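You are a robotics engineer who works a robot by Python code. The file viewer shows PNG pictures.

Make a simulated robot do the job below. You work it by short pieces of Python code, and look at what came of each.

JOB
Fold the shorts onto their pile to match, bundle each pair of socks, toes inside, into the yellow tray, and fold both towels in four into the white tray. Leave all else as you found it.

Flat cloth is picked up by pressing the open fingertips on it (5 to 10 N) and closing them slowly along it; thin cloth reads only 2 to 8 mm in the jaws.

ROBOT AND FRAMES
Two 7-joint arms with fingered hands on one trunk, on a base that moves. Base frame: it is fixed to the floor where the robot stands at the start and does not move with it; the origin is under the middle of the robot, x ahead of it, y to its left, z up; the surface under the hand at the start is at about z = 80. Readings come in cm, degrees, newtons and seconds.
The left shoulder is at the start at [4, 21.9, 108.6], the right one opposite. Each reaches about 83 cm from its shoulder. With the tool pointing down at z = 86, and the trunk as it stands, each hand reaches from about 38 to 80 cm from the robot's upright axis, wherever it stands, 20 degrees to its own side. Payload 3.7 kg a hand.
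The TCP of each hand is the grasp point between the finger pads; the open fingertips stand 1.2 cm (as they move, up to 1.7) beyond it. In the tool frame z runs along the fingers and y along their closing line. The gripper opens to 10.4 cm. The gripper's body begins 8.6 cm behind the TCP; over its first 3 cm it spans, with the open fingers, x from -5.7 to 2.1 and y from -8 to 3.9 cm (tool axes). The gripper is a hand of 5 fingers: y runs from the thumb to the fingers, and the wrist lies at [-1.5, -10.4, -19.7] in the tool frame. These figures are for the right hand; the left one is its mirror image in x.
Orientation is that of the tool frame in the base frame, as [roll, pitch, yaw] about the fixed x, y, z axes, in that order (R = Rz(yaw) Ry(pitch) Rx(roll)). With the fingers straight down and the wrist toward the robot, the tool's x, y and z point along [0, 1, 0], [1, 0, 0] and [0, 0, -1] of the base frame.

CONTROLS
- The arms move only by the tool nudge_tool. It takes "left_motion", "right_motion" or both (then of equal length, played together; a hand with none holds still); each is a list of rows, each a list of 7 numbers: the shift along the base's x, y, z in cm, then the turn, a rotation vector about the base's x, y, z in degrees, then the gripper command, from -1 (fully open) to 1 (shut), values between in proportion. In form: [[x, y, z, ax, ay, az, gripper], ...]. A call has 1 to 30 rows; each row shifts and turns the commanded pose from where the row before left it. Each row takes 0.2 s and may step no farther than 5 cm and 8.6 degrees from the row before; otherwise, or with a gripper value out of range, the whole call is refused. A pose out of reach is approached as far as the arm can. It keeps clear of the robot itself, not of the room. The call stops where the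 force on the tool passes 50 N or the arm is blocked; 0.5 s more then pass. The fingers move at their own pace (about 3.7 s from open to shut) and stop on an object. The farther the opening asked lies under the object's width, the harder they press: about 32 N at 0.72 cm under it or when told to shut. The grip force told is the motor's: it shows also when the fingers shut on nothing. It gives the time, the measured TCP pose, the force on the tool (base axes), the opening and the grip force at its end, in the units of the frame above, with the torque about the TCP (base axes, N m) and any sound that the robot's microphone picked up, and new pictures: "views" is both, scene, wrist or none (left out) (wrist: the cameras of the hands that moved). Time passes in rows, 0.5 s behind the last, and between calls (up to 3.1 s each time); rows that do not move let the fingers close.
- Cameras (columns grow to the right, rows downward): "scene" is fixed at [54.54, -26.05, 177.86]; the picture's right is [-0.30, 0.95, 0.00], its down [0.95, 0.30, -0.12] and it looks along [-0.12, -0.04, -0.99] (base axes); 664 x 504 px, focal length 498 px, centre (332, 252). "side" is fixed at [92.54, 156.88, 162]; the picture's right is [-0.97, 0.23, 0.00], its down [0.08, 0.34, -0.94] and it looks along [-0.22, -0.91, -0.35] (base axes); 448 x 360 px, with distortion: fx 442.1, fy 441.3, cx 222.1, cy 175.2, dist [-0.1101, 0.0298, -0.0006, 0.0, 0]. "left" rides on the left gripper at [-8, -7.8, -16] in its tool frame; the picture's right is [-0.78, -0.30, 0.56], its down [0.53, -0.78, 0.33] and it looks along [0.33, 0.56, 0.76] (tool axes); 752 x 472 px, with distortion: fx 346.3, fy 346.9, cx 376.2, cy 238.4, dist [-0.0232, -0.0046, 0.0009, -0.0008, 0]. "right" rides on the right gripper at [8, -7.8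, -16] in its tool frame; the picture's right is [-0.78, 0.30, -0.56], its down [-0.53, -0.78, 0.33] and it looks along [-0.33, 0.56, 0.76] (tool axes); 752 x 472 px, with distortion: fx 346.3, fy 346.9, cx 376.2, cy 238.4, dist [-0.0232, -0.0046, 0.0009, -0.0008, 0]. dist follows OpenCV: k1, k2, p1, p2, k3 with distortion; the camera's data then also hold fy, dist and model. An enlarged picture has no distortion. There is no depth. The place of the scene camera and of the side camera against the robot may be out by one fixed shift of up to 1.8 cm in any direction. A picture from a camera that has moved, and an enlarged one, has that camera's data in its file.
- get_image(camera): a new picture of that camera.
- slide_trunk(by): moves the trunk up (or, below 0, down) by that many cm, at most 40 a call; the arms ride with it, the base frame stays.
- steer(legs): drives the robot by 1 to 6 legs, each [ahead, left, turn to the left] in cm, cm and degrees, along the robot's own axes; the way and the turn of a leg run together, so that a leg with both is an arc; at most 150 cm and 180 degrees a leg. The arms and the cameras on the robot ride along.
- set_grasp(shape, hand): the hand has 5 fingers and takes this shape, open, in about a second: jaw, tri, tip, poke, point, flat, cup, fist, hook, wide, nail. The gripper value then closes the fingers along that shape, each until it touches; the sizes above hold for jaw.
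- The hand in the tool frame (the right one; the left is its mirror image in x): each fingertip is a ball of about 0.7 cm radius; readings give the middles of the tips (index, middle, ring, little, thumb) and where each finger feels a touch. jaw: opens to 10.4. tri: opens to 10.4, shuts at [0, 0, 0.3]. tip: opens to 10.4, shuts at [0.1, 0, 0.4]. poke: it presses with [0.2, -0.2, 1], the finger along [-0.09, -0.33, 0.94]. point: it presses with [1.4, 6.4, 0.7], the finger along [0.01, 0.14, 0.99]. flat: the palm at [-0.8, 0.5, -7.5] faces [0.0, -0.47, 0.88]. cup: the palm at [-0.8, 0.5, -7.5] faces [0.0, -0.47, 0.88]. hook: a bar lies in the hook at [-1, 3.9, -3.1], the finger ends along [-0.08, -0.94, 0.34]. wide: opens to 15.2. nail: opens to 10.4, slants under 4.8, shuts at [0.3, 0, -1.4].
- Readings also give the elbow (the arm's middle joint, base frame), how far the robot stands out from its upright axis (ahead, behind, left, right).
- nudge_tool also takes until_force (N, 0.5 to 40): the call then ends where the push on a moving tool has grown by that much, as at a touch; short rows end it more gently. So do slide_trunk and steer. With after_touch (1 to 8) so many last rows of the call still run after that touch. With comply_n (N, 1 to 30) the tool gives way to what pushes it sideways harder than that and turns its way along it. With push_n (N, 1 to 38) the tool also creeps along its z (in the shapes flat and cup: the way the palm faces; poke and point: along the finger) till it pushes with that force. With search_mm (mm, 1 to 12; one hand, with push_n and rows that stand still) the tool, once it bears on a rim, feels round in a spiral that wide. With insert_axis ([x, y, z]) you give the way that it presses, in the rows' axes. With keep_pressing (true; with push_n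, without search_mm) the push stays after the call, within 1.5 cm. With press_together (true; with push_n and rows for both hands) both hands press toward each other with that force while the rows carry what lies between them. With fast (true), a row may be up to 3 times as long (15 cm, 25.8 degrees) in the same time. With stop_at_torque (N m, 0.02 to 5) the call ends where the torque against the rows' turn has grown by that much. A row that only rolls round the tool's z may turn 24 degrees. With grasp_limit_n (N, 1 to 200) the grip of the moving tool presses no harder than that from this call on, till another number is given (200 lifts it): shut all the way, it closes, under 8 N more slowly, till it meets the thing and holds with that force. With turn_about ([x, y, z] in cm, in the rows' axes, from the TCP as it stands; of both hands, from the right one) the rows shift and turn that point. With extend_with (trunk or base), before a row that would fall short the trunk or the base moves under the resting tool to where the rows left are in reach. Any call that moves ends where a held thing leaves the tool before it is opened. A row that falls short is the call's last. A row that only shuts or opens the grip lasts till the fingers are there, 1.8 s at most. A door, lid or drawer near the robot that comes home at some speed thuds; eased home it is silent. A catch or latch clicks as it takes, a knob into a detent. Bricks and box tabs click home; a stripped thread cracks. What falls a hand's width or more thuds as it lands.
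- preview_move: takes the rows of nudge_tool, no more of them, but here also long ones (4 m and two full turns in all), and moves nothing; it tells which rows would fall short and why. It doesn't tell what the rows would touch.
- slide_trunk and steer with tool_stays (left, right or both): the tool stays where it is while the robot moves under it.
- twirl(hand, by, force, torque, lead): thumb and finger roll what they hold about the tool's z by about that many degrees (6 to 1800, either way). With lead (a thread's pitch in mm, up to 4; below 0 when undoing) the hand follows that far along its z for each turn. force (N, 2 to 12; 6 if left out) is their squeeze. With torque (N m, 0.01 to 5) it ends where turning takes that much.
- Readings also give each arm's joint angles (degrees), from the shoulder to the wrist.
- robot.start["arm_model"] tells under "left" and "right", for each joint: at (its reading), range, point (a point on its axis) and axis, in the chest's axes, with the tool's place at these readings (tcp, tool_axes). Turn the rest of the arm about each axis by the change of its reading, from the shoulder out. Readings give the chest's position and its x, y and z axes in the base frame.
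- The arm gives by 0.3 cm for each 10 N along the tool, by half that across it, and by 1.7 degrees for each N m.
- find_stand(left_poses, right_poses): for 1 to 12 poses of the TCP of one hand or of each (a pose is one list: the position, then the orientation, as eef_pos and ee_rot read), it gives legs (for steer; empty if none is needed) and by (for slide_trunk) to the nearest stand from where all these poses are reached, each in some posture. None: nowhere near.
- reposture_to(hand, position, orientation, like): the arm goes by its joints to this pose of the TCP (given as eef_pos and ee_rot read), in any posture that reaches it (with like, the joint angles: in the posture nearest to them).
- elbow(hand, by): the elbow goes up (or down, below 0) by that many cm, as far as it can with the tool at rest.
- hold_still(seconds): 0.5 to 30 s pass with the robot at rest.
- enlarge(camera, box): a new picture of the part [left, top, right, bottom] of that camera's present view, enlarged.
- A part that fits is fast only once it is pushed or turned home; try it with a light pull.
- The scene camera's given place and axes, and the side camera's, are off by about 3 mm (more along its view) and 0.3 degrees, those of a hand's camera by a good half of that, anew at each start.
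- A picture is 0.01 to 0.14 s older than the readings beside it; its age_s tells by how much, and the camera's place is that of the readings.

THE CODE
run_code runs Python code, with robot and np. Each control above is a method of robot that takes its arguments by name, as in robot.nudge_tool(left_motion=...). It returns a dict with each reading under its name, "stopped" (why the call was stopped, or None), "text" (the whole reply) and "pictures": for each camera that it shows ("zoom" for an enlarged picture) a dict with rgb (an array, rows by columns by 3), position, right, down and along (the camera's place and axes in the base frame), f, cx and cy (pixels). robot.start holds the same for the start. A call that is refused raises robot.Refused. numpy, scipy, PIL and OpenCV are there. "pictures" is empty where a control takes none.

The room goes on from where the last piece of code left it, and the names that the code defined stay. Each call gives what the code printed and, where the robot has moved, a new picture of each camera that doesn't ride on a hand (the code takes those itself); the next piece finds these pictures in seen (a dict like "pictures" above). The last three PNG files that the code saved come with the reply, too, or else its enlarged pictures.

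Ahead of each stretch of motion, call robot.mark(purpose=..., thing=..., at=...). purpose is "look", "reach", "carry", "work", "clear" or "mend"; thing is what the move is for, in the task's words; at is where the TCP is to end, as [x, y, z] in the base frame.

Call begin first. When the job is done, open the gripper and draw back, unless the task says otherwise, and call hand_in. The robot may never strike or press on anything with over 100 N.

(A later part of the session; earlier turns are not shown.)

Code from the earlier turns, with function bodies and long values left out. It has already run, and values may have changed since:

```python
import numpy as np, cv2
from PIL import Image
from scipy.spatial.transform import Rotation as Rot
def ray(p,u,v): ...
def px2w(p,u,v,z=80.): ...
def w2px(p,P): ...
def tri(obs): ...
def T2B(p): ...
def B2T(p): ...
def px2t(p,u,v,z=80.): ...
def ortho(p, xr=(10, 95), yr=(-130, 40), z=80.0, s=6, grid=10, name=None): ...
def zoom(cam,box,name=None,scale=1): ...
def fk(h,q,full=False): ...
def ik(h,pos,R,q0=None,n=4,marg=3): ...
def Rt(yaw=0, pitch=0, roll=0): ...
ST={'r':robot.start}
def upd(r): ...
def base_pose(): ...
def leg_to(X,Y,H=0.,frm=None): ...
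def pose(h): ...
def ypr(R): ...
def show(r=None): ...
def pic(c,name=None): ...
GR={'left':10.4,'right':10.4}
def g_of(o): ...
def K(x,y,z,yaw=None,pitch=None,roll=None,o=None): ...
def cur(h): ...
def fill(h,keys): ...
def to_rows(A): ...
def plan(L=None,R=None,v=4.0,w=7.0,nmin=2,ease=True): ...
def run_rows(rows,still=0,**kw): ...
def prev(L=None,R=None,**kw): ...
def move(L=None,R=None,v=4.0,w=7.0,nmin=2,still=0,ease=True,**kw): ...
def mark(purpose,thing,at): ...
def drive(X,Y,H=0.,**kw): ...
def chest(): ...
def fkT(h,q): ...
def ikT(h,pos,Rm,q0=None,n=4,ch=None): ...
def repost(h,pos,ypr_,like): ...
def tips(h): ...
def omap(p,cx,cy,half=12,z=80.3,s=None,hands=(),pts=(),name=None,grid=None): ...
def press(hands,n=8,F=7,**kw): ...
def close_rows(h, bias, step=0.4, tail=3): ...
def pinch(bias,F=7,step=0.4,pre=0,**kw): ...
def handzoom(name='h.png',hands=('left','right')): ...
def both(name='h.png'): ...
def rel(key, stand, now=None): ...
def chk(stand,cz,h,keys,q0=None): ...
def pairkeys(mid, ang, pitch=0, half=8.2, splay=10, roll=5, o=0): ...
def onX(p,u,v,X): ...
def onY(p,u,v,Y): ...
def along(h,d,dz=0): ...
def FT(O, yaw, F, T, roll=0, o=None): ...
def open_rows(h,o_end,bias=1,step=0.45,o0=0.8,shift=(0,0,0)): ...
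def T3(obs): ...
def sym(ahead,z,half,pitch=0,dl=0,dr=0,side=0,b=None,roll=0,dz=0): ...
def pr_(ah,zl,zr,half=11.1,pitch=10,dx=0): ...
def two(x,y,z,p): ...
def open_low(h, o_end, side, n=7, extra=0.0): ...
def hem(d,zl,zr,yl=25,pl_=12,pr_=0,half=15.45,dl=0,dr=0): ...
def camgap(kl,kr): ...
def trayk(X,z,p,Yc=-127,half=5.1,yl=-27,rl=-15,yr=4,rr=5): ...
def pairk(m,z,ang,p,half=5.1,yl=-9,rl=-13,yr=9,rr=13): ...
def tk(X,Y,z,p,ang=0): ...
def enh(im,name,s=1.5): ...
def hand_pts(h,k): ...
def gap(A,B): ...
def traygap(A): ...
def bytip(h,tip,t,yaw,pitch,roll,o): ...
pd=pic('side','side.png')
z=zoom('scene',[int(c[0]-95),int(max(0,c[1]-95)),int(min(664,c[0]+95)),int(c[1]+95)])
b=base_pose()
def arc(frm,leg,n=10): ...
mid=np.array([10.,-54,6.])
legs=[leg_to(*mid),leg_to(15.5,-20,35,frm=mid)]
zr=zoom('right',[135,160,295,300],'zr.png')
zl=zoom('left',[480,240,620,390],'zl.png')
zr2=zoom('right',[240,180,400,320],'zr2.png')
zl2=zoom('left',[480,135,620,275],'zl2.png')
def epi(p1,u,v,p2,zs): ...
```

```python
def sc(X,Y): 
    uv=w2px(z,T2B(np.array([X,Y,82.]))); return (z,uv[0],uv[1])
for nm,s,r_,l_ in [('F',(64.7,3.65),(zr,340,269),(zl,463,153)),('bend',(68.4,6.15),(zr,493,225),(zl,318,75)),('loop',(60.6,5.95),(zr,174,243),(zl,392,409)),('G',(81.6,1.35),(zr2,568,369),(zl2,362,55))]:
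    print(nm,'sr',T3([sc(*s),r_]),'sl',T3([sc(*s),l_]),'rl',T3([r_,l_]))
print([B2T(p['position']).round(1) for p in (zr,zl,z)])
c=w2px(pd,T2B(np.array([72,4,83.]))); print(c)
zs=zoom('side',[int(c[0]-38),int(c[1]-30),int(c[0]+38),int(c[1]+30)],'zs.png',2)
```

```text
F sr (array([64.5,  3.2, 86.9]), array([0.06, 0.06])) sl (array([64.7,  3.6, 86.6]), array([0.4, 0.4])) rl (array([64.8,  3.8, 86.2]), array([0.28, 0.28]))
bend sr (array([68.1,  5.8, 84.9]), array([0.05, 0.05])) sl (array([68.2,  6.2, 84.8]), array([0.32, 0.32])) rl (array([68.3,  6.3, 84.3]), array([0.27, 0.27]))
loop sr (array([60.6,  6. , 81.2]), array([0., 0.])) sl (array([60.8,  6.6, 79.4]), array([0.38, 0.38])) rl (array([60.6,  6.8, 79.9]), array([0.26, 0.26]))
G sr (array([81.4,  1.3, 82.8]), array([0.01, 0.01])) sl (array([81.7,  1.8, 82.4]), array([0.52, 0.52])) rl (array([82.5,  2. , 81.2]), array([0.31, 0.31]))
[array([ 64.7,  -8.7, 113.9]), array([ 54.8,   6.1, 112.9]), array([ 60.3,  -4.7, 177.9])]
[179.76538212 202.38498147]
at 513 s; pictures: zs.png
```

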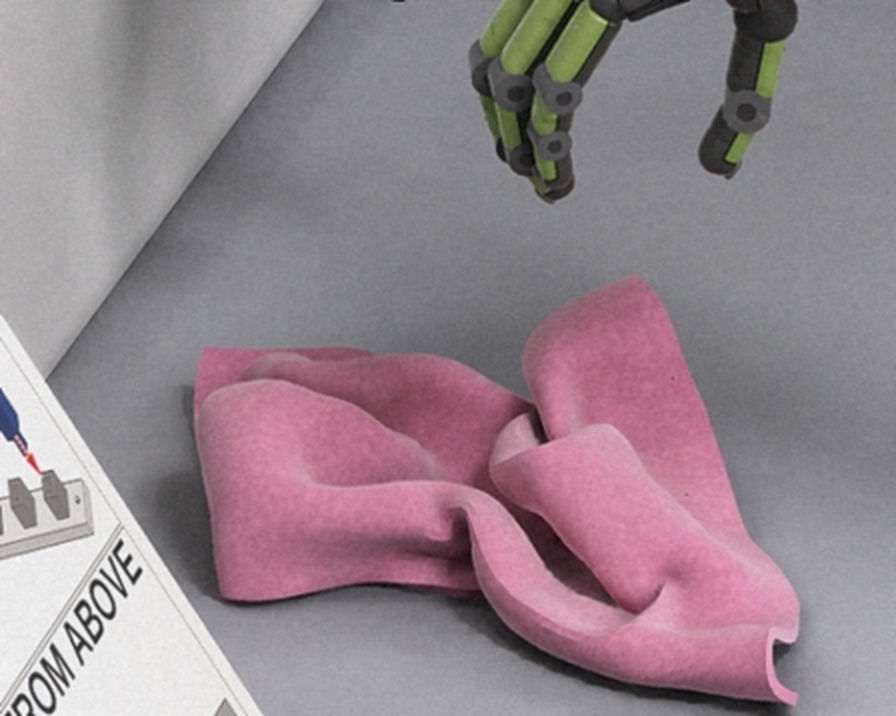

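```python
# profile of the hem near G (lower side of the edge) from the right camera and the scene outline
def edgeY(X): return np.interp(X,[66,70,74,76,78,79.5,81.5],[1.9,1.55,1.7,1.35,0.65,0.6,1.0])
for uv in [(568,381),(530,391),(490,393),(450,383),(410,365),(360,355),(320,362),(290,370),(200,368)]:
    Y=1.
    for _ in range(4): P=onY(zr2,*uv,Y); Y=edgeY(P[0])-0.05*(P[2]-82)
    print(uv,P.round(2),'on table:',px2t(zr2,*uv,80.15).round(1))
# shadow edge for comparison
st=base_pose(); ch=chest()
e1=np.array([.745,.53,-.40]); n=np.array([.507,-.07,.855])
kr=bytip('right','thumb',(79.3,2.3,80.9),90,38,0,3.2); print(np.round(kr,1))
qr=ST['r']['right_joint angles']; ql=ST['r']['left_joint angles']
for p in (30,38,45):
  for y in (80,90):
    k=bytip('right','thumb',(79.3,2.3,80.9),y,p,0,3.2); e,q=ikT('right',k[:3],Rt(*k[3:6]),qr,n=2); print('R',y,p,round(e,2),q.round(0),(ch[0]+ch[1]@fk('right',q,True)[2][3]).round(0))
for y in (55,70,85):
  for p in (28,40):
    for r_ in (0,15):
        k=K(65.2,5.6,86.4,y,p,r_,4); Rm=Rt(y,p,r_); yy=Rm[:,1]
        ax=np.cross(n,yy); a=np.arccos(n@yy); h=Rm.T@Rot.from_rotvec(ax/np.linalg.norm(ax)*a).apply(e1)
        e,q=ikT('left',k[:3],Rm,ql,n=2)
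        print('L',y,p,r_,'err',round(e,2),q.round(0),'bend',round(np.degrees(a)),'hem below tool-x',round(np.degrees(np.arctan2(h[2],-h[0]))),gap(hand_pts('left',k),hand_pts('right',kr)))
print([ (j['range']) for j in robot.start['arm_model']['left']['joints']] if 'joints' in robot.start['arm_model']['left'] else robot.start['arm_model']['left'])
```

```text
(568, 381) [81.38  0.94 82.77] on table: [82.8  1.7 80.2]
(530, 391) [80.42  0.8  82.01] on table: [81.3  1.3 80.2]
(490, 393) [78.93  0.61 82.27] on table: [79.9  1.2 80.2]
(450, 383) [77.53  0.78 82.56] on table: [78.5  1.5 80.2]
(410, 365) [76.25  1.23 82.68] on table: [77.2  2.  80.2]
(360, 355) [74.82  1.53 82.44] on table: [75.6  2.3 80.2]
(320, 362) [74.07  1.74 80.92] on table: [74.3  2.  80.2]
(290, 370) [73.44  1.78 79.85] on table: [73.4  1.7 80.2]
(200, 368) [70.76  1.68 79.99] on table: [70.7  1.6 80.2]
[79.3  4.  82.5 90.  38.   0.   3.2]
R 80 30 0.0 [ 43.  27. -36.  53. 102. -38. -69.] [ 56. -34.  98.]
R 90 30 0.0 [ 48.  21. -29.  39. 102. -54. -83.] [ 57. -31. 100.]
R 80 38 0.0 [ 41.  27. -35.  52. 118. -37. -85.] [ 55. -35.  97.]
R 90 38 0.0 [ 47.  20. -25.  36. 111. -56. -94.] [ 56. -31.  99.]
R 80 45 0.0 [ 36.  20. -17.  49. 113. -45. -94.] [ 53. -33.  95.]
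R 90 45 0.0 [  46.   18.  -17.   29.  115.  -62. -103.] [ 56. -30.  99.]
L 55 28 0 err 0.0 [ 64.  -8. -95.  72.   2. -97. 103.] bend 53 hem below tool-x 82 (6.5, 19, 19)
L 55 28 15 err 0.0 [  66.  -19.  -98.   53.    9. -101.   95.] bend 53 hem below tool-x 67 (1.8, 19, 19)
L 55 40 0 err 0.0 [  61.  -10. -101.   68.   -9. -100.  108.] bend 43 hem below tool-x 78 (5.6, 19, 19)
L 55 40 15 err 0.3 [  55.  -20.  -90.   51.  -19. -103.   93.] bend 43 hem below tool-x 63 (0.9, 19, 19)
L 70 28 0 err 0.0 [  62.  -18.  -91.   54.    2. -104.  106.] bend 60 hem below tool-x 69 (3.7, 19, 19)
L 70 28 15 err 2.82 [  63.  -20.  -90.   50.    5. -107.   98.] bend 60 hem below tool-x 54 (0.8, 19, 19)
L 70 40 0 err 0.43 [  55.  -20.  -90.   51.  -17. -105.  105.] bend 51 hem below tool-x 65 (1.2, 19, 19)
L 70 40 15 err 3.73 [  57.  -20.  -90.   51.  -12. -109.   98.] bend 51 hem below tool-x 50 (-2.4, 19, 19)
L 85 28 0 err 2.56 [  63.  -20.  -90.   50.    7. -109.  114.] bend 68 hem below tool-x 55 (3.6, 19, 19)
L 85 28 15 err 5.7 [  66.  -20.  -90.   48.   14. -112.  107.] bend 68 hem below tool-x 40 (1.6, 19, 17)
L 85 40 0 err 3.84 [  58.  -20.  -90.   51.   -9. -111.  111.] bend 58 hem below tool-x 51 (-0.2, 19, 19)
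L 85 40 15 err 7.1 [  60.  -20.  -89.   48.   -4. -112.  104.] bend 58 hem below tool-x 36 (-0.8, 18, 19)
{'at': [86.39, 4.32, -55.36, 73.57, 41.38, -101.24, 51.59], 'range': [[-66.0, 170.0], [-23.0, 147.0], [-147.0, 147.0], [2.0, 144.0], [-164.0, 164.0], [-115.0, 115.0], [-172.0, 172.0]], 'point': [[3.86, 15.31, 0.03], [3.86, 22.16, 0.01], [13.33, 22.88, -0.57], [35.63, 22.91, -0.81], [40.99, 16.35, 3.67], [48.44, 1.13, 14.12], [51.76, 1.15, 9.74]], 'axis': [[0.0, -1.0, 0.0023], [0.0616, 0.0023, 0.9981], [-0.9953, -0.0751, 0.0616], [-0.008, -0.5687, -0.8225], [-0.3743, 0.7645, -0.5249], [-0.619, -0.6274, -0.4724], [-0.6043, -0.0038, 0.7968]], 'slides': [False, False, False, False, False, False, False], 'tcp': [58.96, -0.31, -5.57], 'tool_axes': [[-0.0086, 1.0, -0.0017], [1.0, 0.0086, 0.0031], [0.0031, -0.0017, -1.0]]}
at 513 s; pictures: none, as the robot has not moved
```

```python
Cc=np.array([64.7,5.75,85.4]); YL,PL,RL=60,36,2
yv=Rt(YL,PL,RL)[:,1]; PF=Cc+2.3*yv; print(PF)
gL=K(*PF,YL,PL,RL,5.6); hd=np.array([np.cos(np.radians(YL)),np.sin(np.radians(YL)),0])
pL=K(*(PF-3.6*hd+[0,0,0.9]),YL,PL,RL,5.6)
gRk=K(79.3,3.0,82.7,85,40,0,3.2); pR=K(79.0,-0.2,83.2,85,40,0,3.2)
print(gap(hand_pts('left',gL),hand_pts('right',gRk)),gap(hand_pts('left',pL),hand_pts('right',pR)),gap(hand_pts('left',pL),hand_pts('right',gRk)))
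L=[K(62.6,4.6,93.0,52,30,0,5.4),pL]; R=[K(78,-1.5,88.5,81,33,2,3.4),pR]
prev(L,R,v=3,w=6)
P,rows=plan(L,R,v=3,w=6)
for a,b_ in zip(P['left'],P['right']):
    hl=hand_pts('left',a); hr=hand_pts('right',b_)
    print(a.round(1),gap(hl,hr),'thumb',hl[4][0].round(1),'ring',hl[2][0].round(1),'R maxX',round(max(p[0]+r for p,r in hr),1))
```

```text
[65.63036954  7.36144732 86.75190608]
(3.1, 19, 19) (4.4, 19, 19) (4.7, 19, 19)
11 rows: every row is in reach
left fingertips at the last pose, as now bent (base frame): [[63.4, -17.9, 89.0], [62.4, -16.5, 89.1], [61.1, -15.4, 89.5], [59.8, -14.6, 90.6], [59.3, -20.5, 85.6]]
right fingertips at the last pose, as now bent (base frame): [[74.3, -26.1, 84.7], [75.8, -26.8, 84.8], [77.2, -27.8, 85.1], [78.2, -29.0, 86.1], [72.8, -30.5, 81.0]]
[62.1 14.2 96.8 17.   5.4 -8.1  4.5] (14.0, 19, 19) thumb [59.3 13.4 96.3] ring [64.1 17.8 96.7] R maxX 81.0
[62.1 13.2 96.8 19.3  7.  -7.6  4.6] (13.3, 19, 19) thumb [59.4 12.3 96.2] ring [64.  16.9 96.8] R maxX 81.2
[62.1 11.4 96.7 23.8 10.  -6.6  4.7] (12.0, 19, 19) thumb [59.4 10.2 96. ] ring [63.8 15.2 96.9] R maxX 81.6
[62.2  9.8 96.4 28.3 13.1 -5.6  4.8] (10.7, 19, 19) thumb [59.5  8.3 95.5] ring [63.5 13.7 96.9] R maxX 81.9
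[62.2  8.3 96.1 32.7 16.2 -4.6  4.9] (9.6, 19, 19) thumb [59.7  6.7 95. ] ring [63.3 12.3 96.7] R maxX 82.2
[62.3  7.1 95.6 37.  19.2 -3.6  5. ] (8.5, 19, 19) thumb [59.9  5.3 94.4] ring [63.  11.2 96.5] R maxX 82.6
[62.3  6.1 95.  41.3 22.3 -2.6  5.1] (7.7, 19, 19) thumb [60.1  4.1 93.6] ring [62.8 10.2 96.1] R maxX 82.9
[62.4  5.3 94.3 45.6 25.3 -1.6  5.2] (7.1, 19, 19) thumb [60.4  3.2 92.7] ring [62.5  9.4 95.7] R maxX 83.2
[62.5  4.8 93.5 49.8 28.4 -0.5  5.3] (6.6, 19, 19) thumb [60.7  2.6 91.7] ring [62.3  8.9 95.1] R maxX 83.6
[62.7  4.5 92.2 53.9 31.4  0.5  5.4] (6.2, 19, 19) thumb [61.1  2.2 90.3] ring [62.2  8.5 94.1] R maxX 84.0
[63.4  4.3 89.3 58.  34.5  1.5  5.6] (5.0, 19, 19) thumb [62.   1.9 87.2] ring [62.6  8.2 91.3] R maxX 84.3
[63.8  4.2 87.7 60.  36.   2.   5.6] (4.4, 19, 19) thumb [62.5  1.9 85.4] ring [62.8  8.  89.8] R maxX 84.5
at 513 s; pictures: scene, side
```

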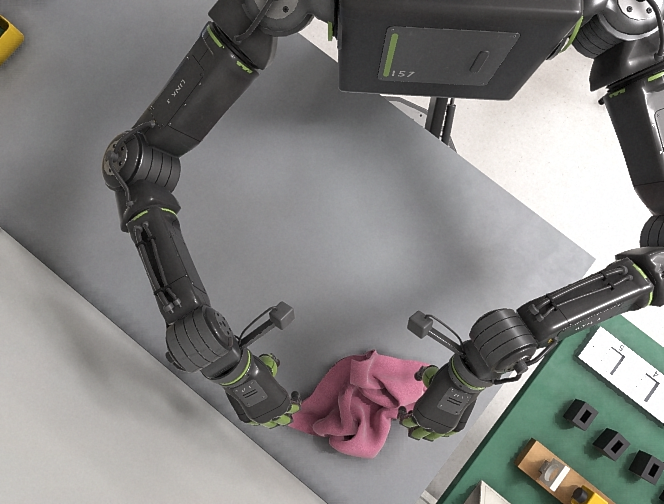

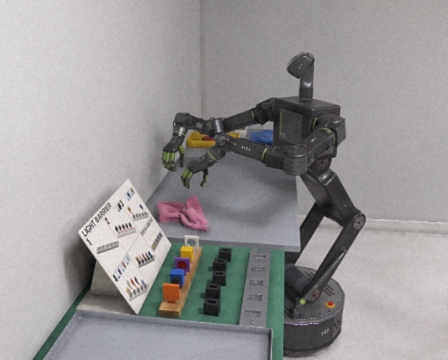

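```python
mark('reach','pink towel',PF)
r=move(L,R,v=3,w=6); show()
pl=pic('left','l.png'); pr=pic('right','r.png')
def zc(cam,p,P,half,name,scale=1):
    c=w2px(p,T2B(np.array(P,float))); W,H=p['rgb'].shape[1],p['rgb'].shape[0]
    return zoom(cam,[int(max(0,c[0]-half)),int(max(0,c[1]-half*.7)),int(min(W,c[0]+half)),int(min(H,c[1]+half*.7))],name,scale)
zl=zc('left',pl,(64.6,4,86.5),120,'zl.png'); zr=zc('right',pr,(79.5,1,82.5),120,'zr.png')
```

```text
t 516.1 stopped None base [ 15.4 -19.8  35.1] chest z 118.15
  left [63.82  4.16 87.64] [60. 36.  2.] F [-0.6 -0.3 -0.2] open 5.42 gf 0.1 q [58.4, -12.7, -92.8, 68.6, -10.4, -107.2, 101.4] elb [ 32.   8. 102.]
  right [79.04 -0.21 83.17] [85.  40.3 -0. ] F [-0.7 -0.3  0.1] open 3.41 gf 0.0 q [35.0, 26.7, -19.6, 54.7, 110.2, -50.6, -85.9] elb [ 54. -36.  96.]
at 516 s; pictures: scene, side, r.png, zl.png, zr.png
```

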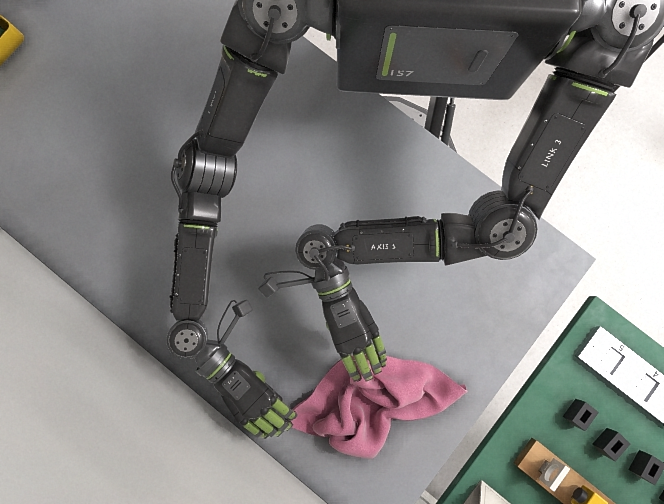

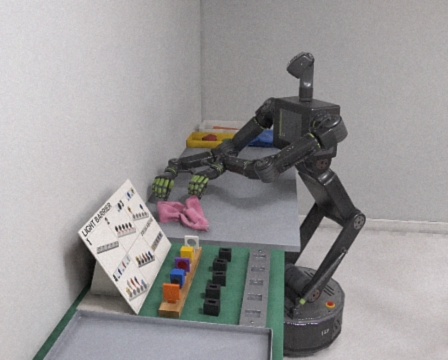

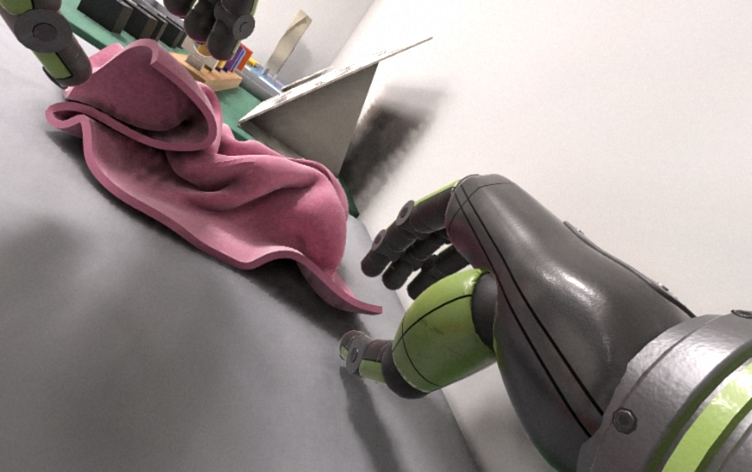

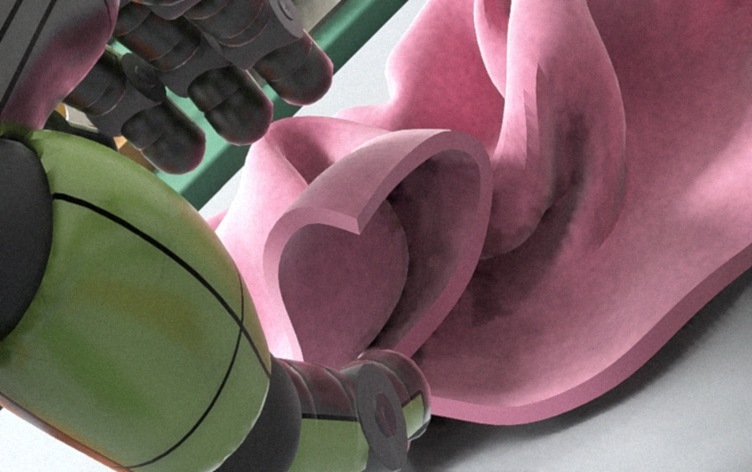

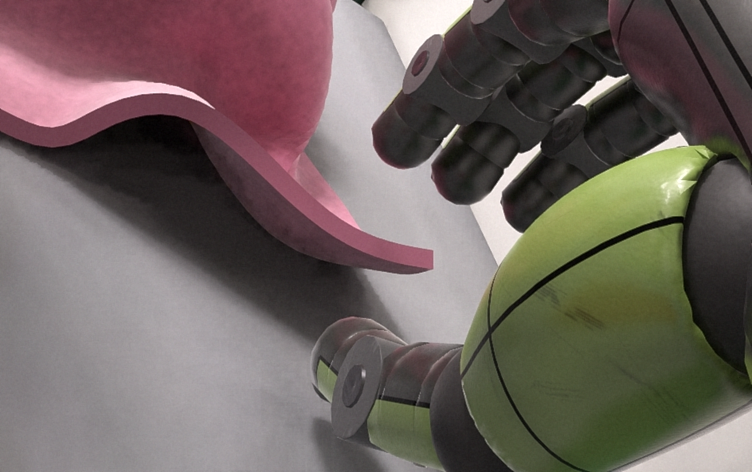

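```python
print('G',T3([(zr2,568,369),(zr,433,250)]),T3([sc(81.6,1.35),(zr,433,250)]))
print('F',T3([sc(64.7,3.65),(zl,358,219)]),T3([(zl,358,219),(pr,154,60)]), onY(zl,358,219,3.8))
for uv,Y in [((433,269),1.0),((380,272),.7),((320,258),.6),((260,222),.7),((200,130),1.1),((150,115),1.4),((50,147),1.7)]:
    print(uv,onY(zr,*uv,Y).round(1))
print(tips('right').round(1)); print(tips('left').round(1))
for uv in [(300,222),(280,262),(440,150),(485,170)]:
    print(uv,[onY(zl,*uv,Y).round(1).tolist() for Y in (4.5,5.5,6.5)])
zr3=zoom('right',[40,0,260,160],'zr3.png')
```

```text
G (array([81.3,  1.4, 82.7]), array([0.2, 0.2])) (array([81.3,  1.4, 82.6]), array([0.2, 0.2]))
F (array([64.5,  3.2, 87.4]), array([0.05, 0.05])) (array([64.4,  3.6, 87. ]), array([0.24, 0.24])) [64.58889775  3.8        87.13292772]
(433, 269) [81.1  1.  82.4]
(380, 272) [79.9  0.7 81.9]
(320, 258) [78.5  0.6 81.6]
(260, 222) [77.   0.7 81.7]
(200, 130) [75.   1.1 82.6]
(150, 115) [74.1  1.4 82.3]
(50, 147) [72.9  1.7 80.5]
[[78.6  1.8 84.4]
 [80.4  1.8 84.5]
 [81.9  1.4 84.8]
 [83.4  0.7 85.8]
 [79.  -1.9 81.3]]
[[65.8  6.5 89.4]
 [64.3  7.3 89.4]
 [62.8  8.  89.8]
 [61.4  8.2 90.9]
 [62.4  1.9 85.3]]
(300, 222) [[63.7, 4.5, 87.7], [63.8, 5.5, 87.2], [63.8, 6.5, 86.8]]
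(280, 262) [[62.9, 4.5, 87.4], [62.9, 5.5, 86.9], [62.8, 6.5, 86.4]]
(440, 150) [[66.9, 4.5, 86.5], [67.1, 5.5, 86.0], [67.2, 6.5, 85.5]]
(485, 170) [[67.3, 4.5, 85.5], [67.5, 5.5, 84.9], [67.7, 6.5, 84.3]]
at 516 s; pictures: zr3.png
```

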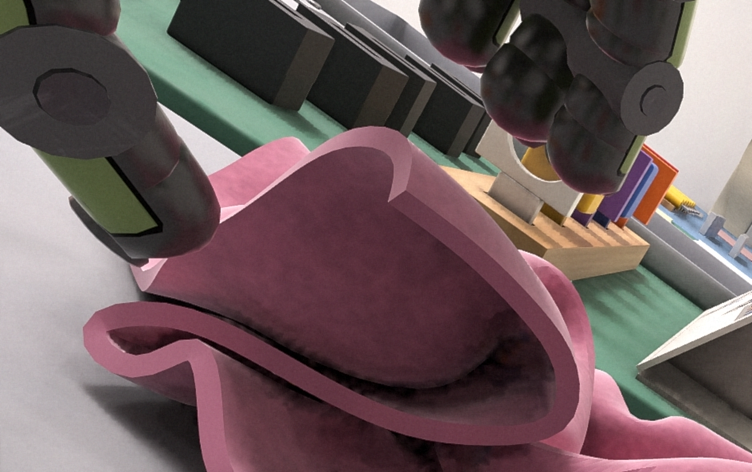

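```python
gL=K(65.5,7.3,87.15,60,36,2,5.4); gRk=K(79.25,3.7,82.85,86,40,0,3.3)
mark('reach','pink towel',gL[:3])
r=move([K(64.7,5.7,87.3,60,36,2,5.5),gL],[K(79.1,1.2,82.85,85.5,40,0,3.3),gRk],v=1.0,until_force=6); show()
pl=pic('left'); pr=pic('right','r.png')
zl=zc('left',pl,(65,6.3,86.5),110,'zl.png'); zr=zc('right',pr,(79.3,3,82.7),110,'zr.png')
```

```text
t 518.4 stopped None base [ 15.4 -19.8  35.1] chest z 118.15
  left [65.52  7.33 87.16] [60. 36.  2.] F [ 0.2 -0.2 -0.1] open 5.41 gf 0.0 q [59.2, -11.1, -91.4, 64.5, -10.3, -101.4, 101.0] elb [ 32.   9. 102.]
  right [79.28  3.73 82.76] [85.8 39.5  0.3] F [ 0.  -0.1 -0.2] open 3.41 gf 0.1 q [41.2, 21.3, -21.3, 45.4, 108.3, -51.1, -88.5] elb [ 55. -32.  97.]
at 518 s; pictures: scene, side, r.png, zl.png, zr.png
```

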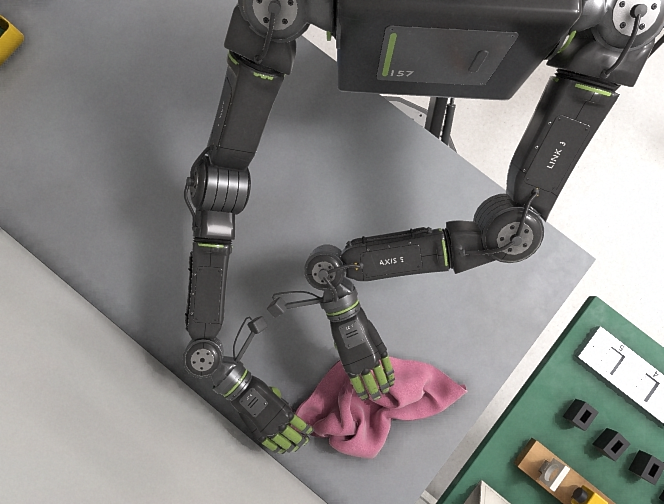

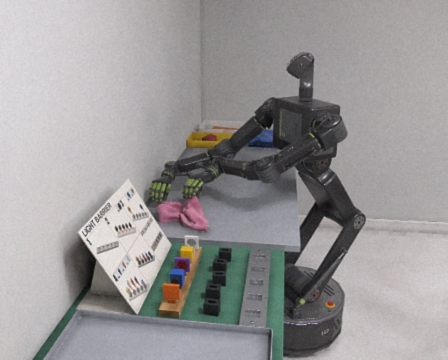

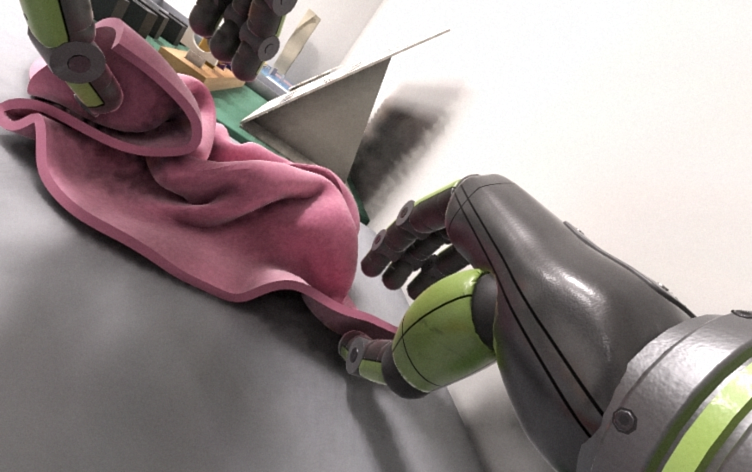

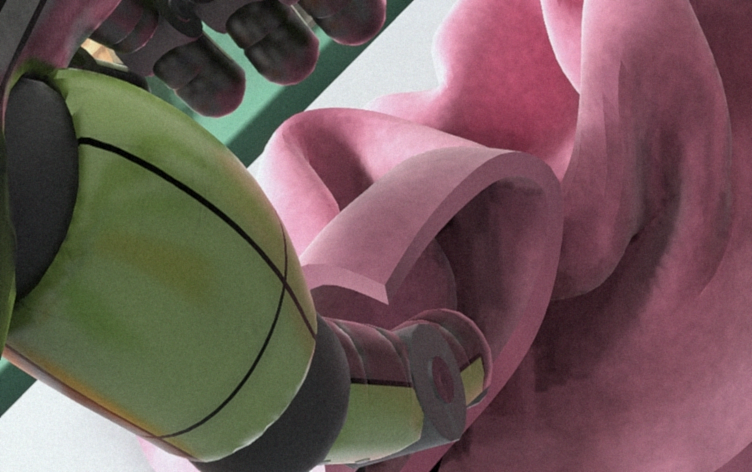

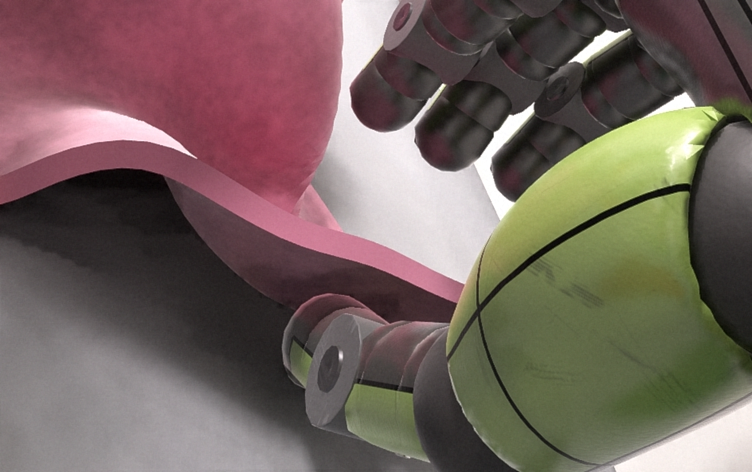

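```python
mark('work','pink towel',gL[:3])
rows={h:close_rows(h,0,0.55,tail=2) for h in ('left','right')}
N=max(len(v) for v in rows.values()); rows={h:[[0,0,0,0,0,0,g_of(GR[h])]]*(N-len(v))+v for h,v in rows.items()}
r=run_rows(rows,grasp_limit_n=14); show()
print([l for l in r['text'].split('\n') if 'touch' in l])
pl=pic('left','l.png'); pr=pic('right')
zl=zc('left',pl,(65,6.3,86.5),110,'zl.png'); zr=zc('right',pr,(79.3,3,82.7),110,'zr.png')
```

```text
t 523.7 stopped None base [ 15.4 -19.8  35.1] chest z 118.15
  left [65.51  7.3  87.16] [60. 36.  2.] F [-0.4 -0.1  0. ] open 0.91 gf 14.1 q [59.2, -11.1, -91.4, 64.5, -10.3, -101.4, 101.0] elb [ 32.   9. 102.]
  right [79.29  3.72 82.8 ] [85.9 39.6  0.1] F [ 0.2 -0.2  0. ] open 0.9 gf 13.8 q [41.2, 21.3, -21.3, 45.5, 108.3, -51.1, -88.4] elb [ 55. -32.  97.]
[]
at 524 s; pictures: scene, side, l.png, zl.png, zr.png
```

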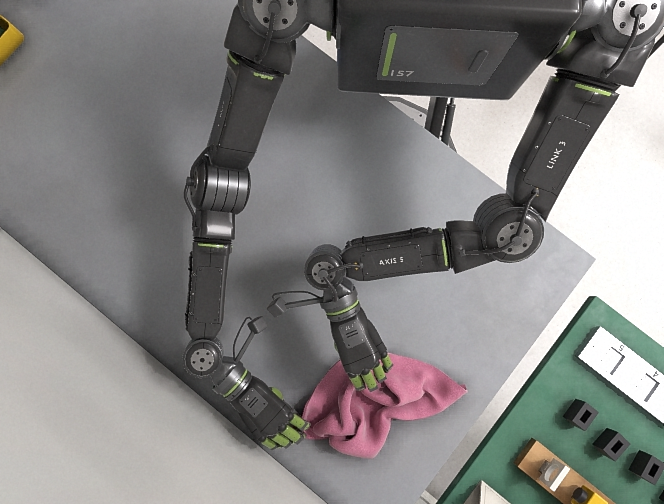

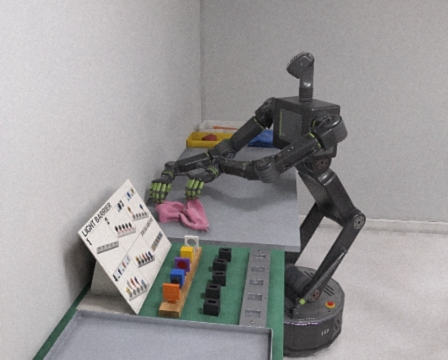

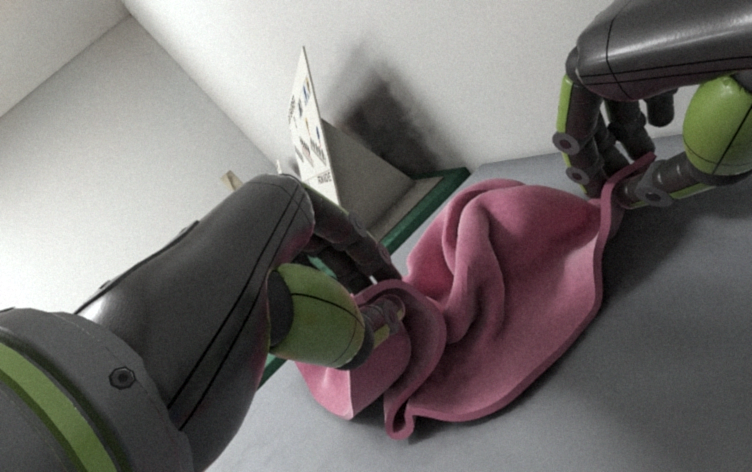

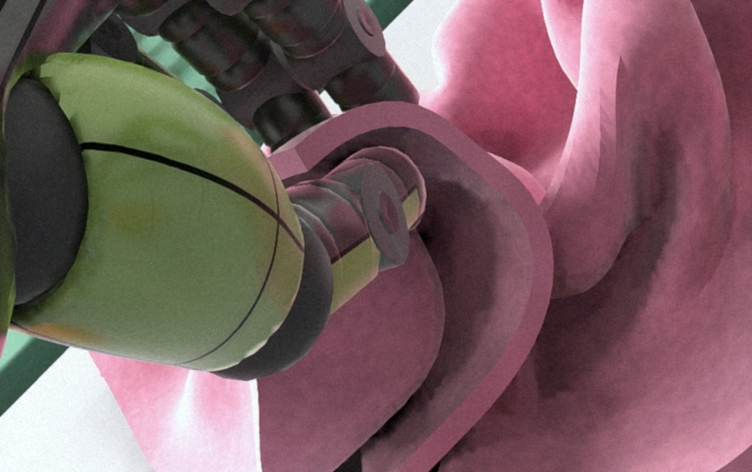

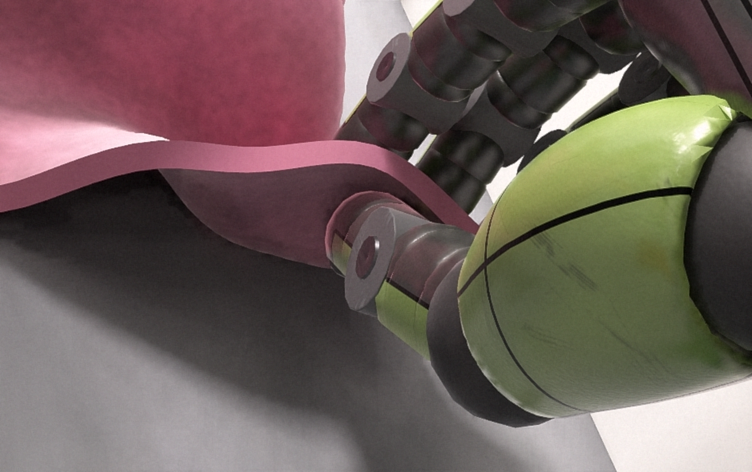

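```python
def hk(a,z,half,p,rl=-25,rr=5,b=None,yl=0,yr=0,side=0,dz=0,da=0):
    b=base_pose() if b is None else b
    t=np.radians(b[2]); f=np.array([np.cos(t),np.sin(t)]); l=np.array([-f[1],f[0]]); m=np.array(b[:2])+f*a+l*side
    return K(*(m+l*half+f*da),z+dz,b[2]+yl,p,rl,0),K(*(m-l*half-f*da),z-dz,b[2]+yr,p,rr,0)
hl_,hr_=hk(56,111,14,22)
L=[K(62.5,9.5,95,54,32,-6,0),K(57,17,105,43,26,-18,0),hl_]; R=[K(77.5,2,91.5,74,36,1,0),K(73,1,103,52,28,4,0),hr_]
prev(L,R,v=2.5,w=6)
P,rows=plan(L,R,v=2.5,w=6)
print([gap(hand_pts('left',a),hand_pts('right',b_))[0] for a,b_ in zip(P['left'],P['right'])])
print([round(float(np.linalg.norm(a[:3]-b_[:3])),1) for a,b_ in zip(P['left'],P['right'])])
S1=np.array([11,-10,-43.])
ks=[hk(56,109,16.5,20,b=S1),hk(66,101,16.5,12,b=S1),hk(74,93,16.5,12,b=S1),hk(66,91,16.5,30,b=S1),hk(58,83.5,16.5,38,b=S1)]
chk(S1,118.2,'left',[[round(v,1) for v in k[0]] for k in ks],q0=[75,20,-75,90,50,-60,50]); chk(S1,118.2,'right',[[round(v,1) for v in k[1]] for k in ks],q0=[75,20,-75,90,50,-60,50])
```

```text
15 rows: every row is in reach
left fingertips at the last pose, as now bent (base frame): [[59.5, 2.8, 111.4], [59.2, 4.3, 110.7], [58.7, 5.9, 110.1], [58.2, 7.7, 110.6], [57.9, 3.0, 110.7]]
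right fingertips at the last pose, as now bent (base frame): [[65.9, -23.2, 111.2], [66.4, -24.8, 111.1], [66.4, -26.5, 111.1], [66.5, -28.1, 112.2], [64.6, -24.1, 110.8]]
[3.3, 3.6, 4.2, 4.9, 5.6, 6.3, 7.1, 8.2, 9.3, 10.4, 11.5, 12.6, 13.7, 14.9, 16.2, 16.9]
[14.9, 15.1, 15.7, 16.3, 16.9, 17.5, 18.3, 19.3, 20.3, 21.3, 22.4, 23.5, 24.7, 26.0, 27.3, 28.0]
left [np.float64(63.2), np.float64(-36.1), 109, np.float64(-43.0), 20, -25] err 0.0 [ 70.  56. -58. 114.  52. -56.  63.] elb [ 60.  10. 112.]
left [np.float64(70.5), np.float64(-42.9), 101, np.float64(-43.0), 12, -25] err 0.0 [ 69.  41. -62.  82.  60. -49.  45.] elb [ 60.   1. 110.]
left [np.float64(76.4), np.float64(-48.4), 93, np.float64(-43.0), 12, -25] err 0.0 [ 68.  24. -60.  47.  70. -37.  19.] elb [ 57.  -7. 108.]
left [np.float64(70.5), np.float64(-42.9), 91, np.float64(-43.0), 30, -25] err 0.0 [ 42.  37. -46.  84.  30. -26.  47.] elb [ 55.   4. 100.]
left [np.float64(64.7), np.float64(-37.5), 83.5, np.float64(-43.0), 38, -25] err 0.0 [ 14.  31. -28.  93.  12. -14.  42.] elb [46.  9. 92.]
right [np.float64(40.7), np.float64(-60.3), 109, np.float64(-43.0), 20, 5] err 0.0 [ 80.  49. -66. 115.  42. -76.  64.] elb [ -0. -60. 115.]
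right [np.float64(48.0), np.float64(-67.1), 101, np.float64(-43.0), 12, 5] err 0.0 [ 77.  36. -70.  84.  45. -63.  51.] elb [  6. -59. 113.]
right [np.float64(53.9), np.float64(-72.5), 93, np.float64(-43.0), 12, 5] err 0.0 [ 74.  22. -72.  52.  47. -46.  39.] elb [ 13. -56. 111.]
right [np.float64(48.0), np.float64(-67.1), 91, np.float64(-43.0), 30, 5] err 0.0 [ 51.  36. -62.  90.   5. -47.  68.] elb [  3. -56. 103.]
right [np.float64(42.2), np.float64(-61.6), 83.5, np.float64(-43.0), 38, 5] err 0.0 [ 32.  40. -62.  99. -29. -46.  90.] elb [ -4. -52.  97.]
at 524 s; pictures: scene, side
```

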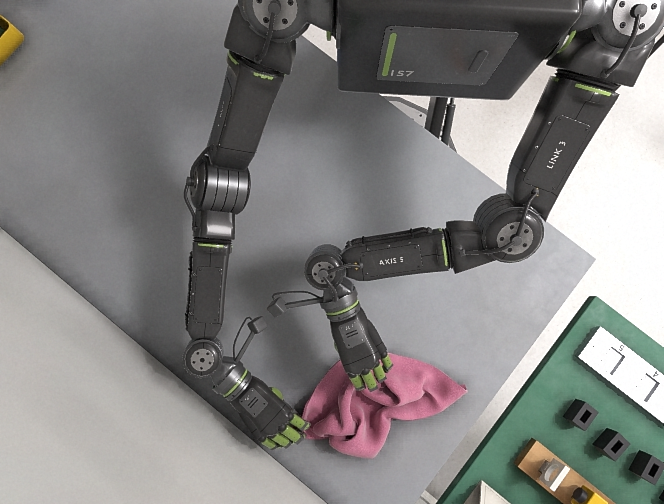

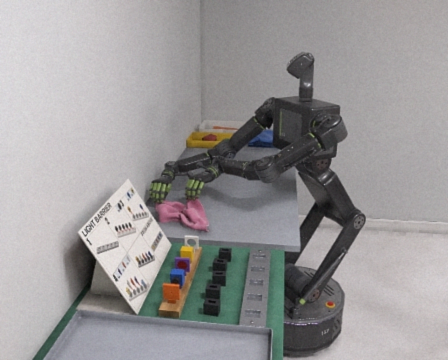

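```python
mark('carry','pink towel',hl_[:3])
r=move(L,R,v=2.5,w=6,until_force=12) if False else move(L,R,v=2.5,w=6); show()
pl=pic('left','l.png'); pr=pic('right','r.png')
zs=zoom('side',[120,100,260,240],'zs.png',1.5)
```

```text
t 528.0 stopped None base [ 15.4 -19.8  35.1] chest z 118.21
  left [ 53.21  23.85 110.94] [ 35.2  22.  -24.8] F [ 0.2  0.2 -0.2] open 0.46 gf 14.2 q [73.6, 53.3, -59.7, 115.1, 48.9, -58.2, 67.5] elb [  8.  31. 113.]
  right [ 69.3    1.02 110.96] [35.2 22.   4.7] F [-0.1  0.3 -0.4] open 0.54 gf 14.5 q [58.0, 26.7, -33.2, 115.6, 24.5, -96.0, 43.3] elb [ 60. -32. 104.]
at 529 s; pictures: scene, side, l.png, r.png, zs.png
```

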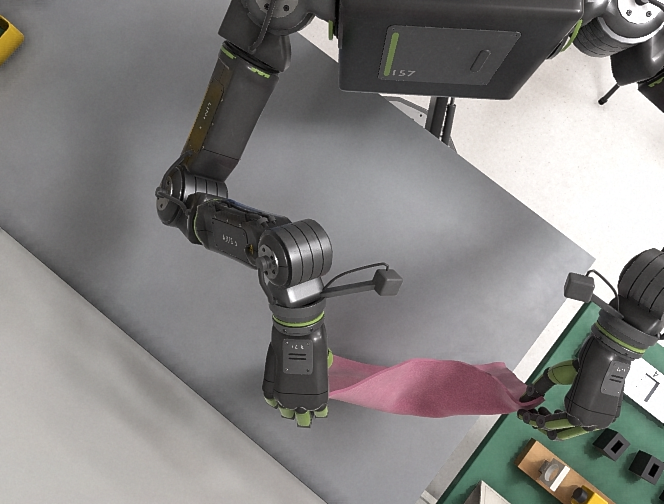

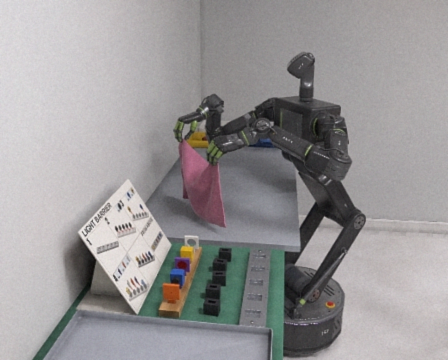

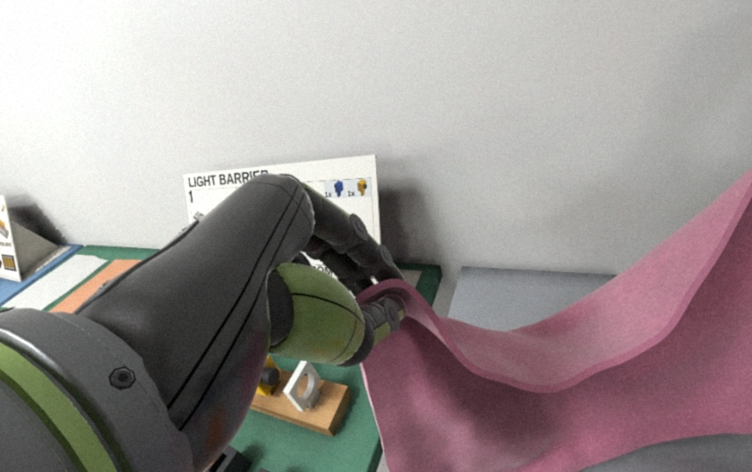

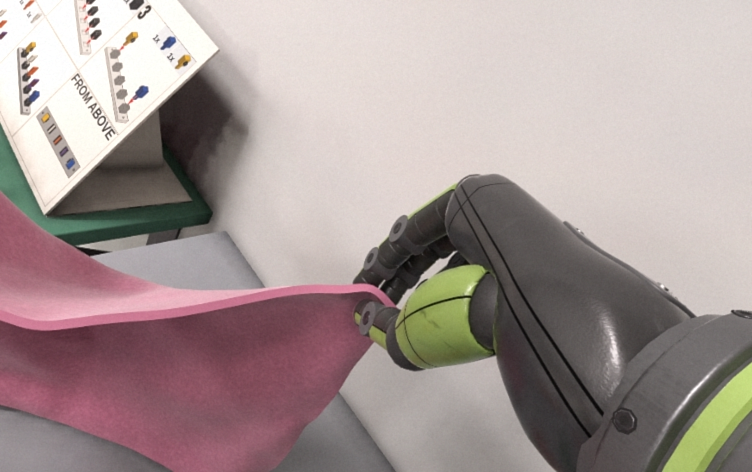

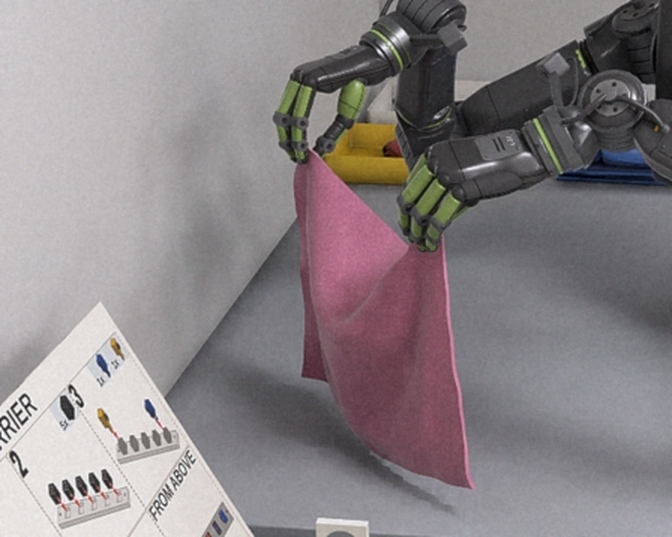

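```python
S=1.5
def zsu(u,v): return (zs,u/S,v/S)
print(zs['rgb'].shape)
Image.fromarray(pl['rgb']).crop((340,150,752,472)).resize((1236,966)).save('l.png')
hemL=[(385,283),(410,300),(440,335),(465,370),(500,381),(540,388),(580,378),(630,357),(668,335),(700,275),(730,222),(750,185)]
hemR=np.array([(0,312),(15,322),(40,327),(100,324),(150,316),(200,306),(250,297),(300,289),(350,286),(375,290)],float)
# dense right hem
tt=np.linspace(0,len(hemR)-1,200); HR=np.c_[np.interp(tt,range(len(hemR)),hemR[:,0]),np.interp(tt,range(len(hemR)),hemR[:,1])]
for uv in hemL:
    best=min(((float(tri([(pl,*uv),(pr,*h_)])[1].sum()),tuple(h_.round())) for h_ in HR))
    print(uv,best,T3([(pl,*uv),(pr,*best[1])])[0])
ps=seen['scene']
zz=zoom('scene',[310,320,560,440],'zz.png',1.5)
pL_,pR_=pose('left')[0],pose('right')[0]
for uv,Y in [((472,488),pL_[1]+1),((302,376),pR_[1]-1)]: print(onY(*zsu(*uv),Y).round(1))
```

```text
(358, 448, 3)
(385, 283) (0.02, (np.float64(352.0), np.float64(286.0))) [ -0.2 -14.8 170.6]
(410, 300) (0.26, (np.float64(307.0), np.float64(289.0))) [-51.  -41.6 235.9]
(440, 335) (0.44, (np.float64(235.0), np.float64(300.0))) [ 216.1  103.6 -125.1]
(465, 370) (0.04, (np.float64(163.0), np.float64(313.0))) [88.5 34.8 45.2]
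(500, 381) (0.04, (np.float64(120.0), np.float64(321.0))) [70.9 22.4 74.2]
(540, 388) (0.02, (np.float64(69.0), np.float64(326.0))) [62.6 16.4 88.8]
(580, 378) (0.0, (np.float64(56.0), np.float64(326.0))) [60.4 13.3 95.4]
(630, 357) (0.02, (np.float64(58.0), np.float64(326.0))) [ 59.4  10.6 100.5]
(668, 335) (0.02, (np.float64(75.0), np.float64(325.0))) [ 59.4   9.  103.2]
(700, 275) (0.02, (np.float64(172.0), np.float64(312.0))) [ 63.    7.  105.1]
(730, 222) (0.0, (np.float64(244.0), np.float64(298.0))) [ 65.6   5.4 107.3]
(750, 185) (0.02, (np.float64(294.0), np.float64(290.0))) [ 67.6   4.2 108.8]
[48.9 24.9 82.6]
[72.4  0.  83.4]
at 530 s; pictures: l.png, zz.png
```

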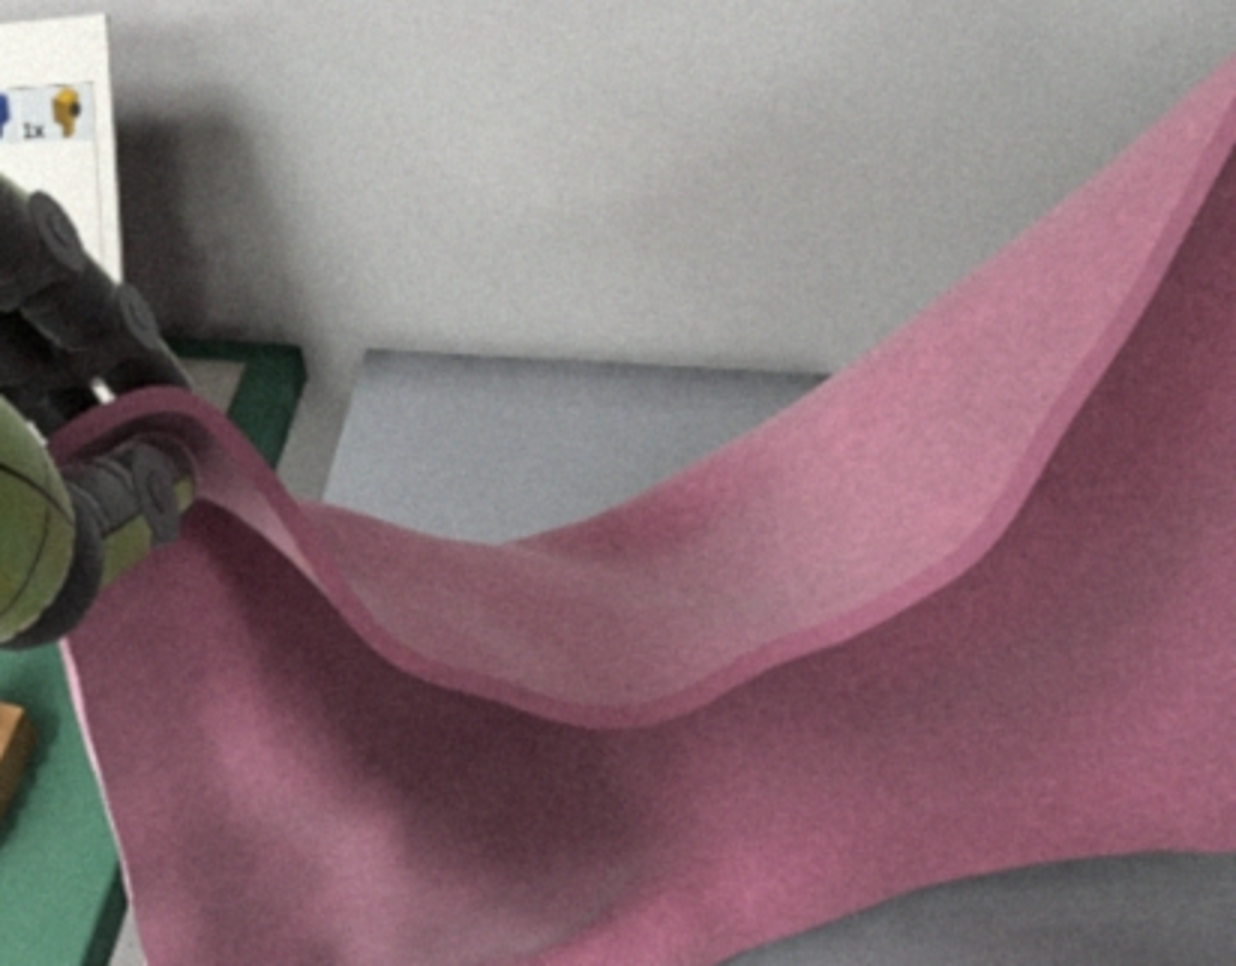

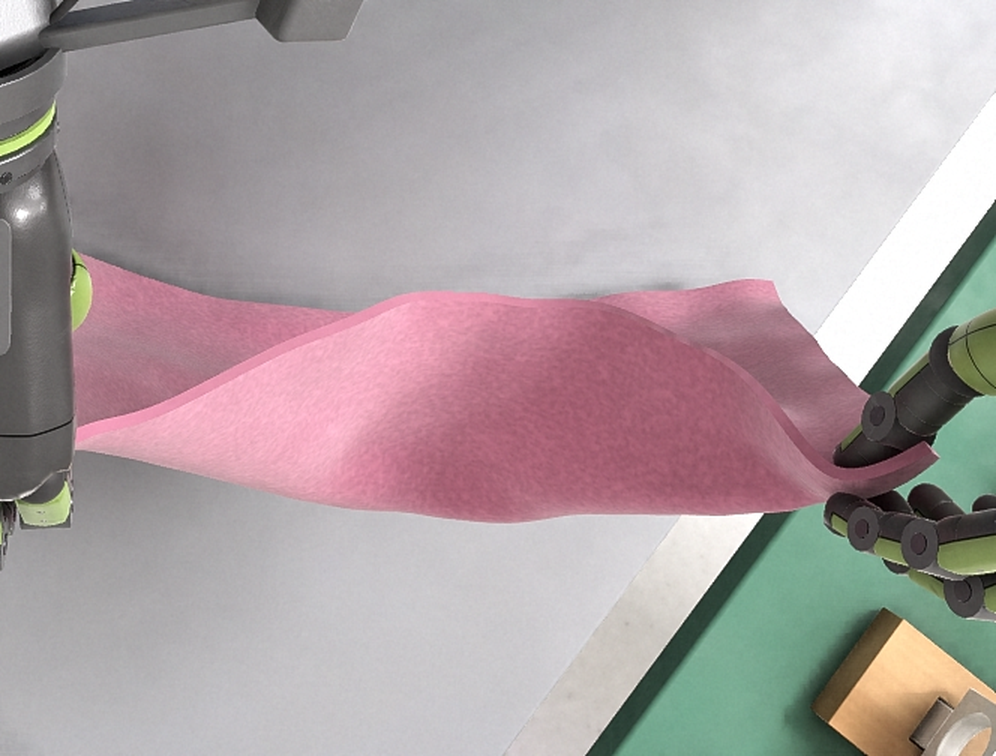

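```python
print(arc(base_pose(),leg_to(*S1)))
mark('carry','pink towel',hk(56,111,14,22,b=S1)[0][:3])
r=drive(*S1); 
hl_,hr_=hk(56,110,16.8,18,rl=-25,rr=10)
r=move([hl_],[hr_],v=1.0,nmin=4,still=2); show()
pl=pic('left','l.png'); pr=pic('right','r.png')
zs=zoom('side',[150,90,290,230],'zs.png',1.5)
```

```text
[[ 14.4 -19.2  27.3]
 [ 13.5 -18.5  19.5]
 [ 12.7 -17.7  11.7]
 [ 12.  -16.7   3.9]
 [ 11.5 -15.7  -3.9]
 [ 11.1 -14.6 -11.8]
 [ 10.8 -13.5 -19.6]
 [ 10.7 -12.3 -27.4]
 [ 10.8 -11.1 -35.2]
 [ 11.  -10.  -43. ]]
t 535.3 stopped None base [ 11.3  -9.9 -42.5] chest z 118.21
  left [ 63.88 -35.29 109.93] [-42.7  18.2 -24.9] F [ 0.1 -0.1 -0.4] open 0.45 gf 13.8 q [72.9, 58.2, -58.8, 113.3, 57.1, -56.3, 61.7] elb [ 59.  10. 114.]
  right [ 41.13 -60.11 109.95] [-42.6  17.9  10. ] F [ 0.1  0.1 -0.3] open 0.51 gf 14.2 q [54.7, 29.8, -26.9, 114.2, 33.0, -93.4, 41.3] elb [  6. -56. 104.]
at 536 s; pictures: scene, side, l.png, r.png, zs.png
```

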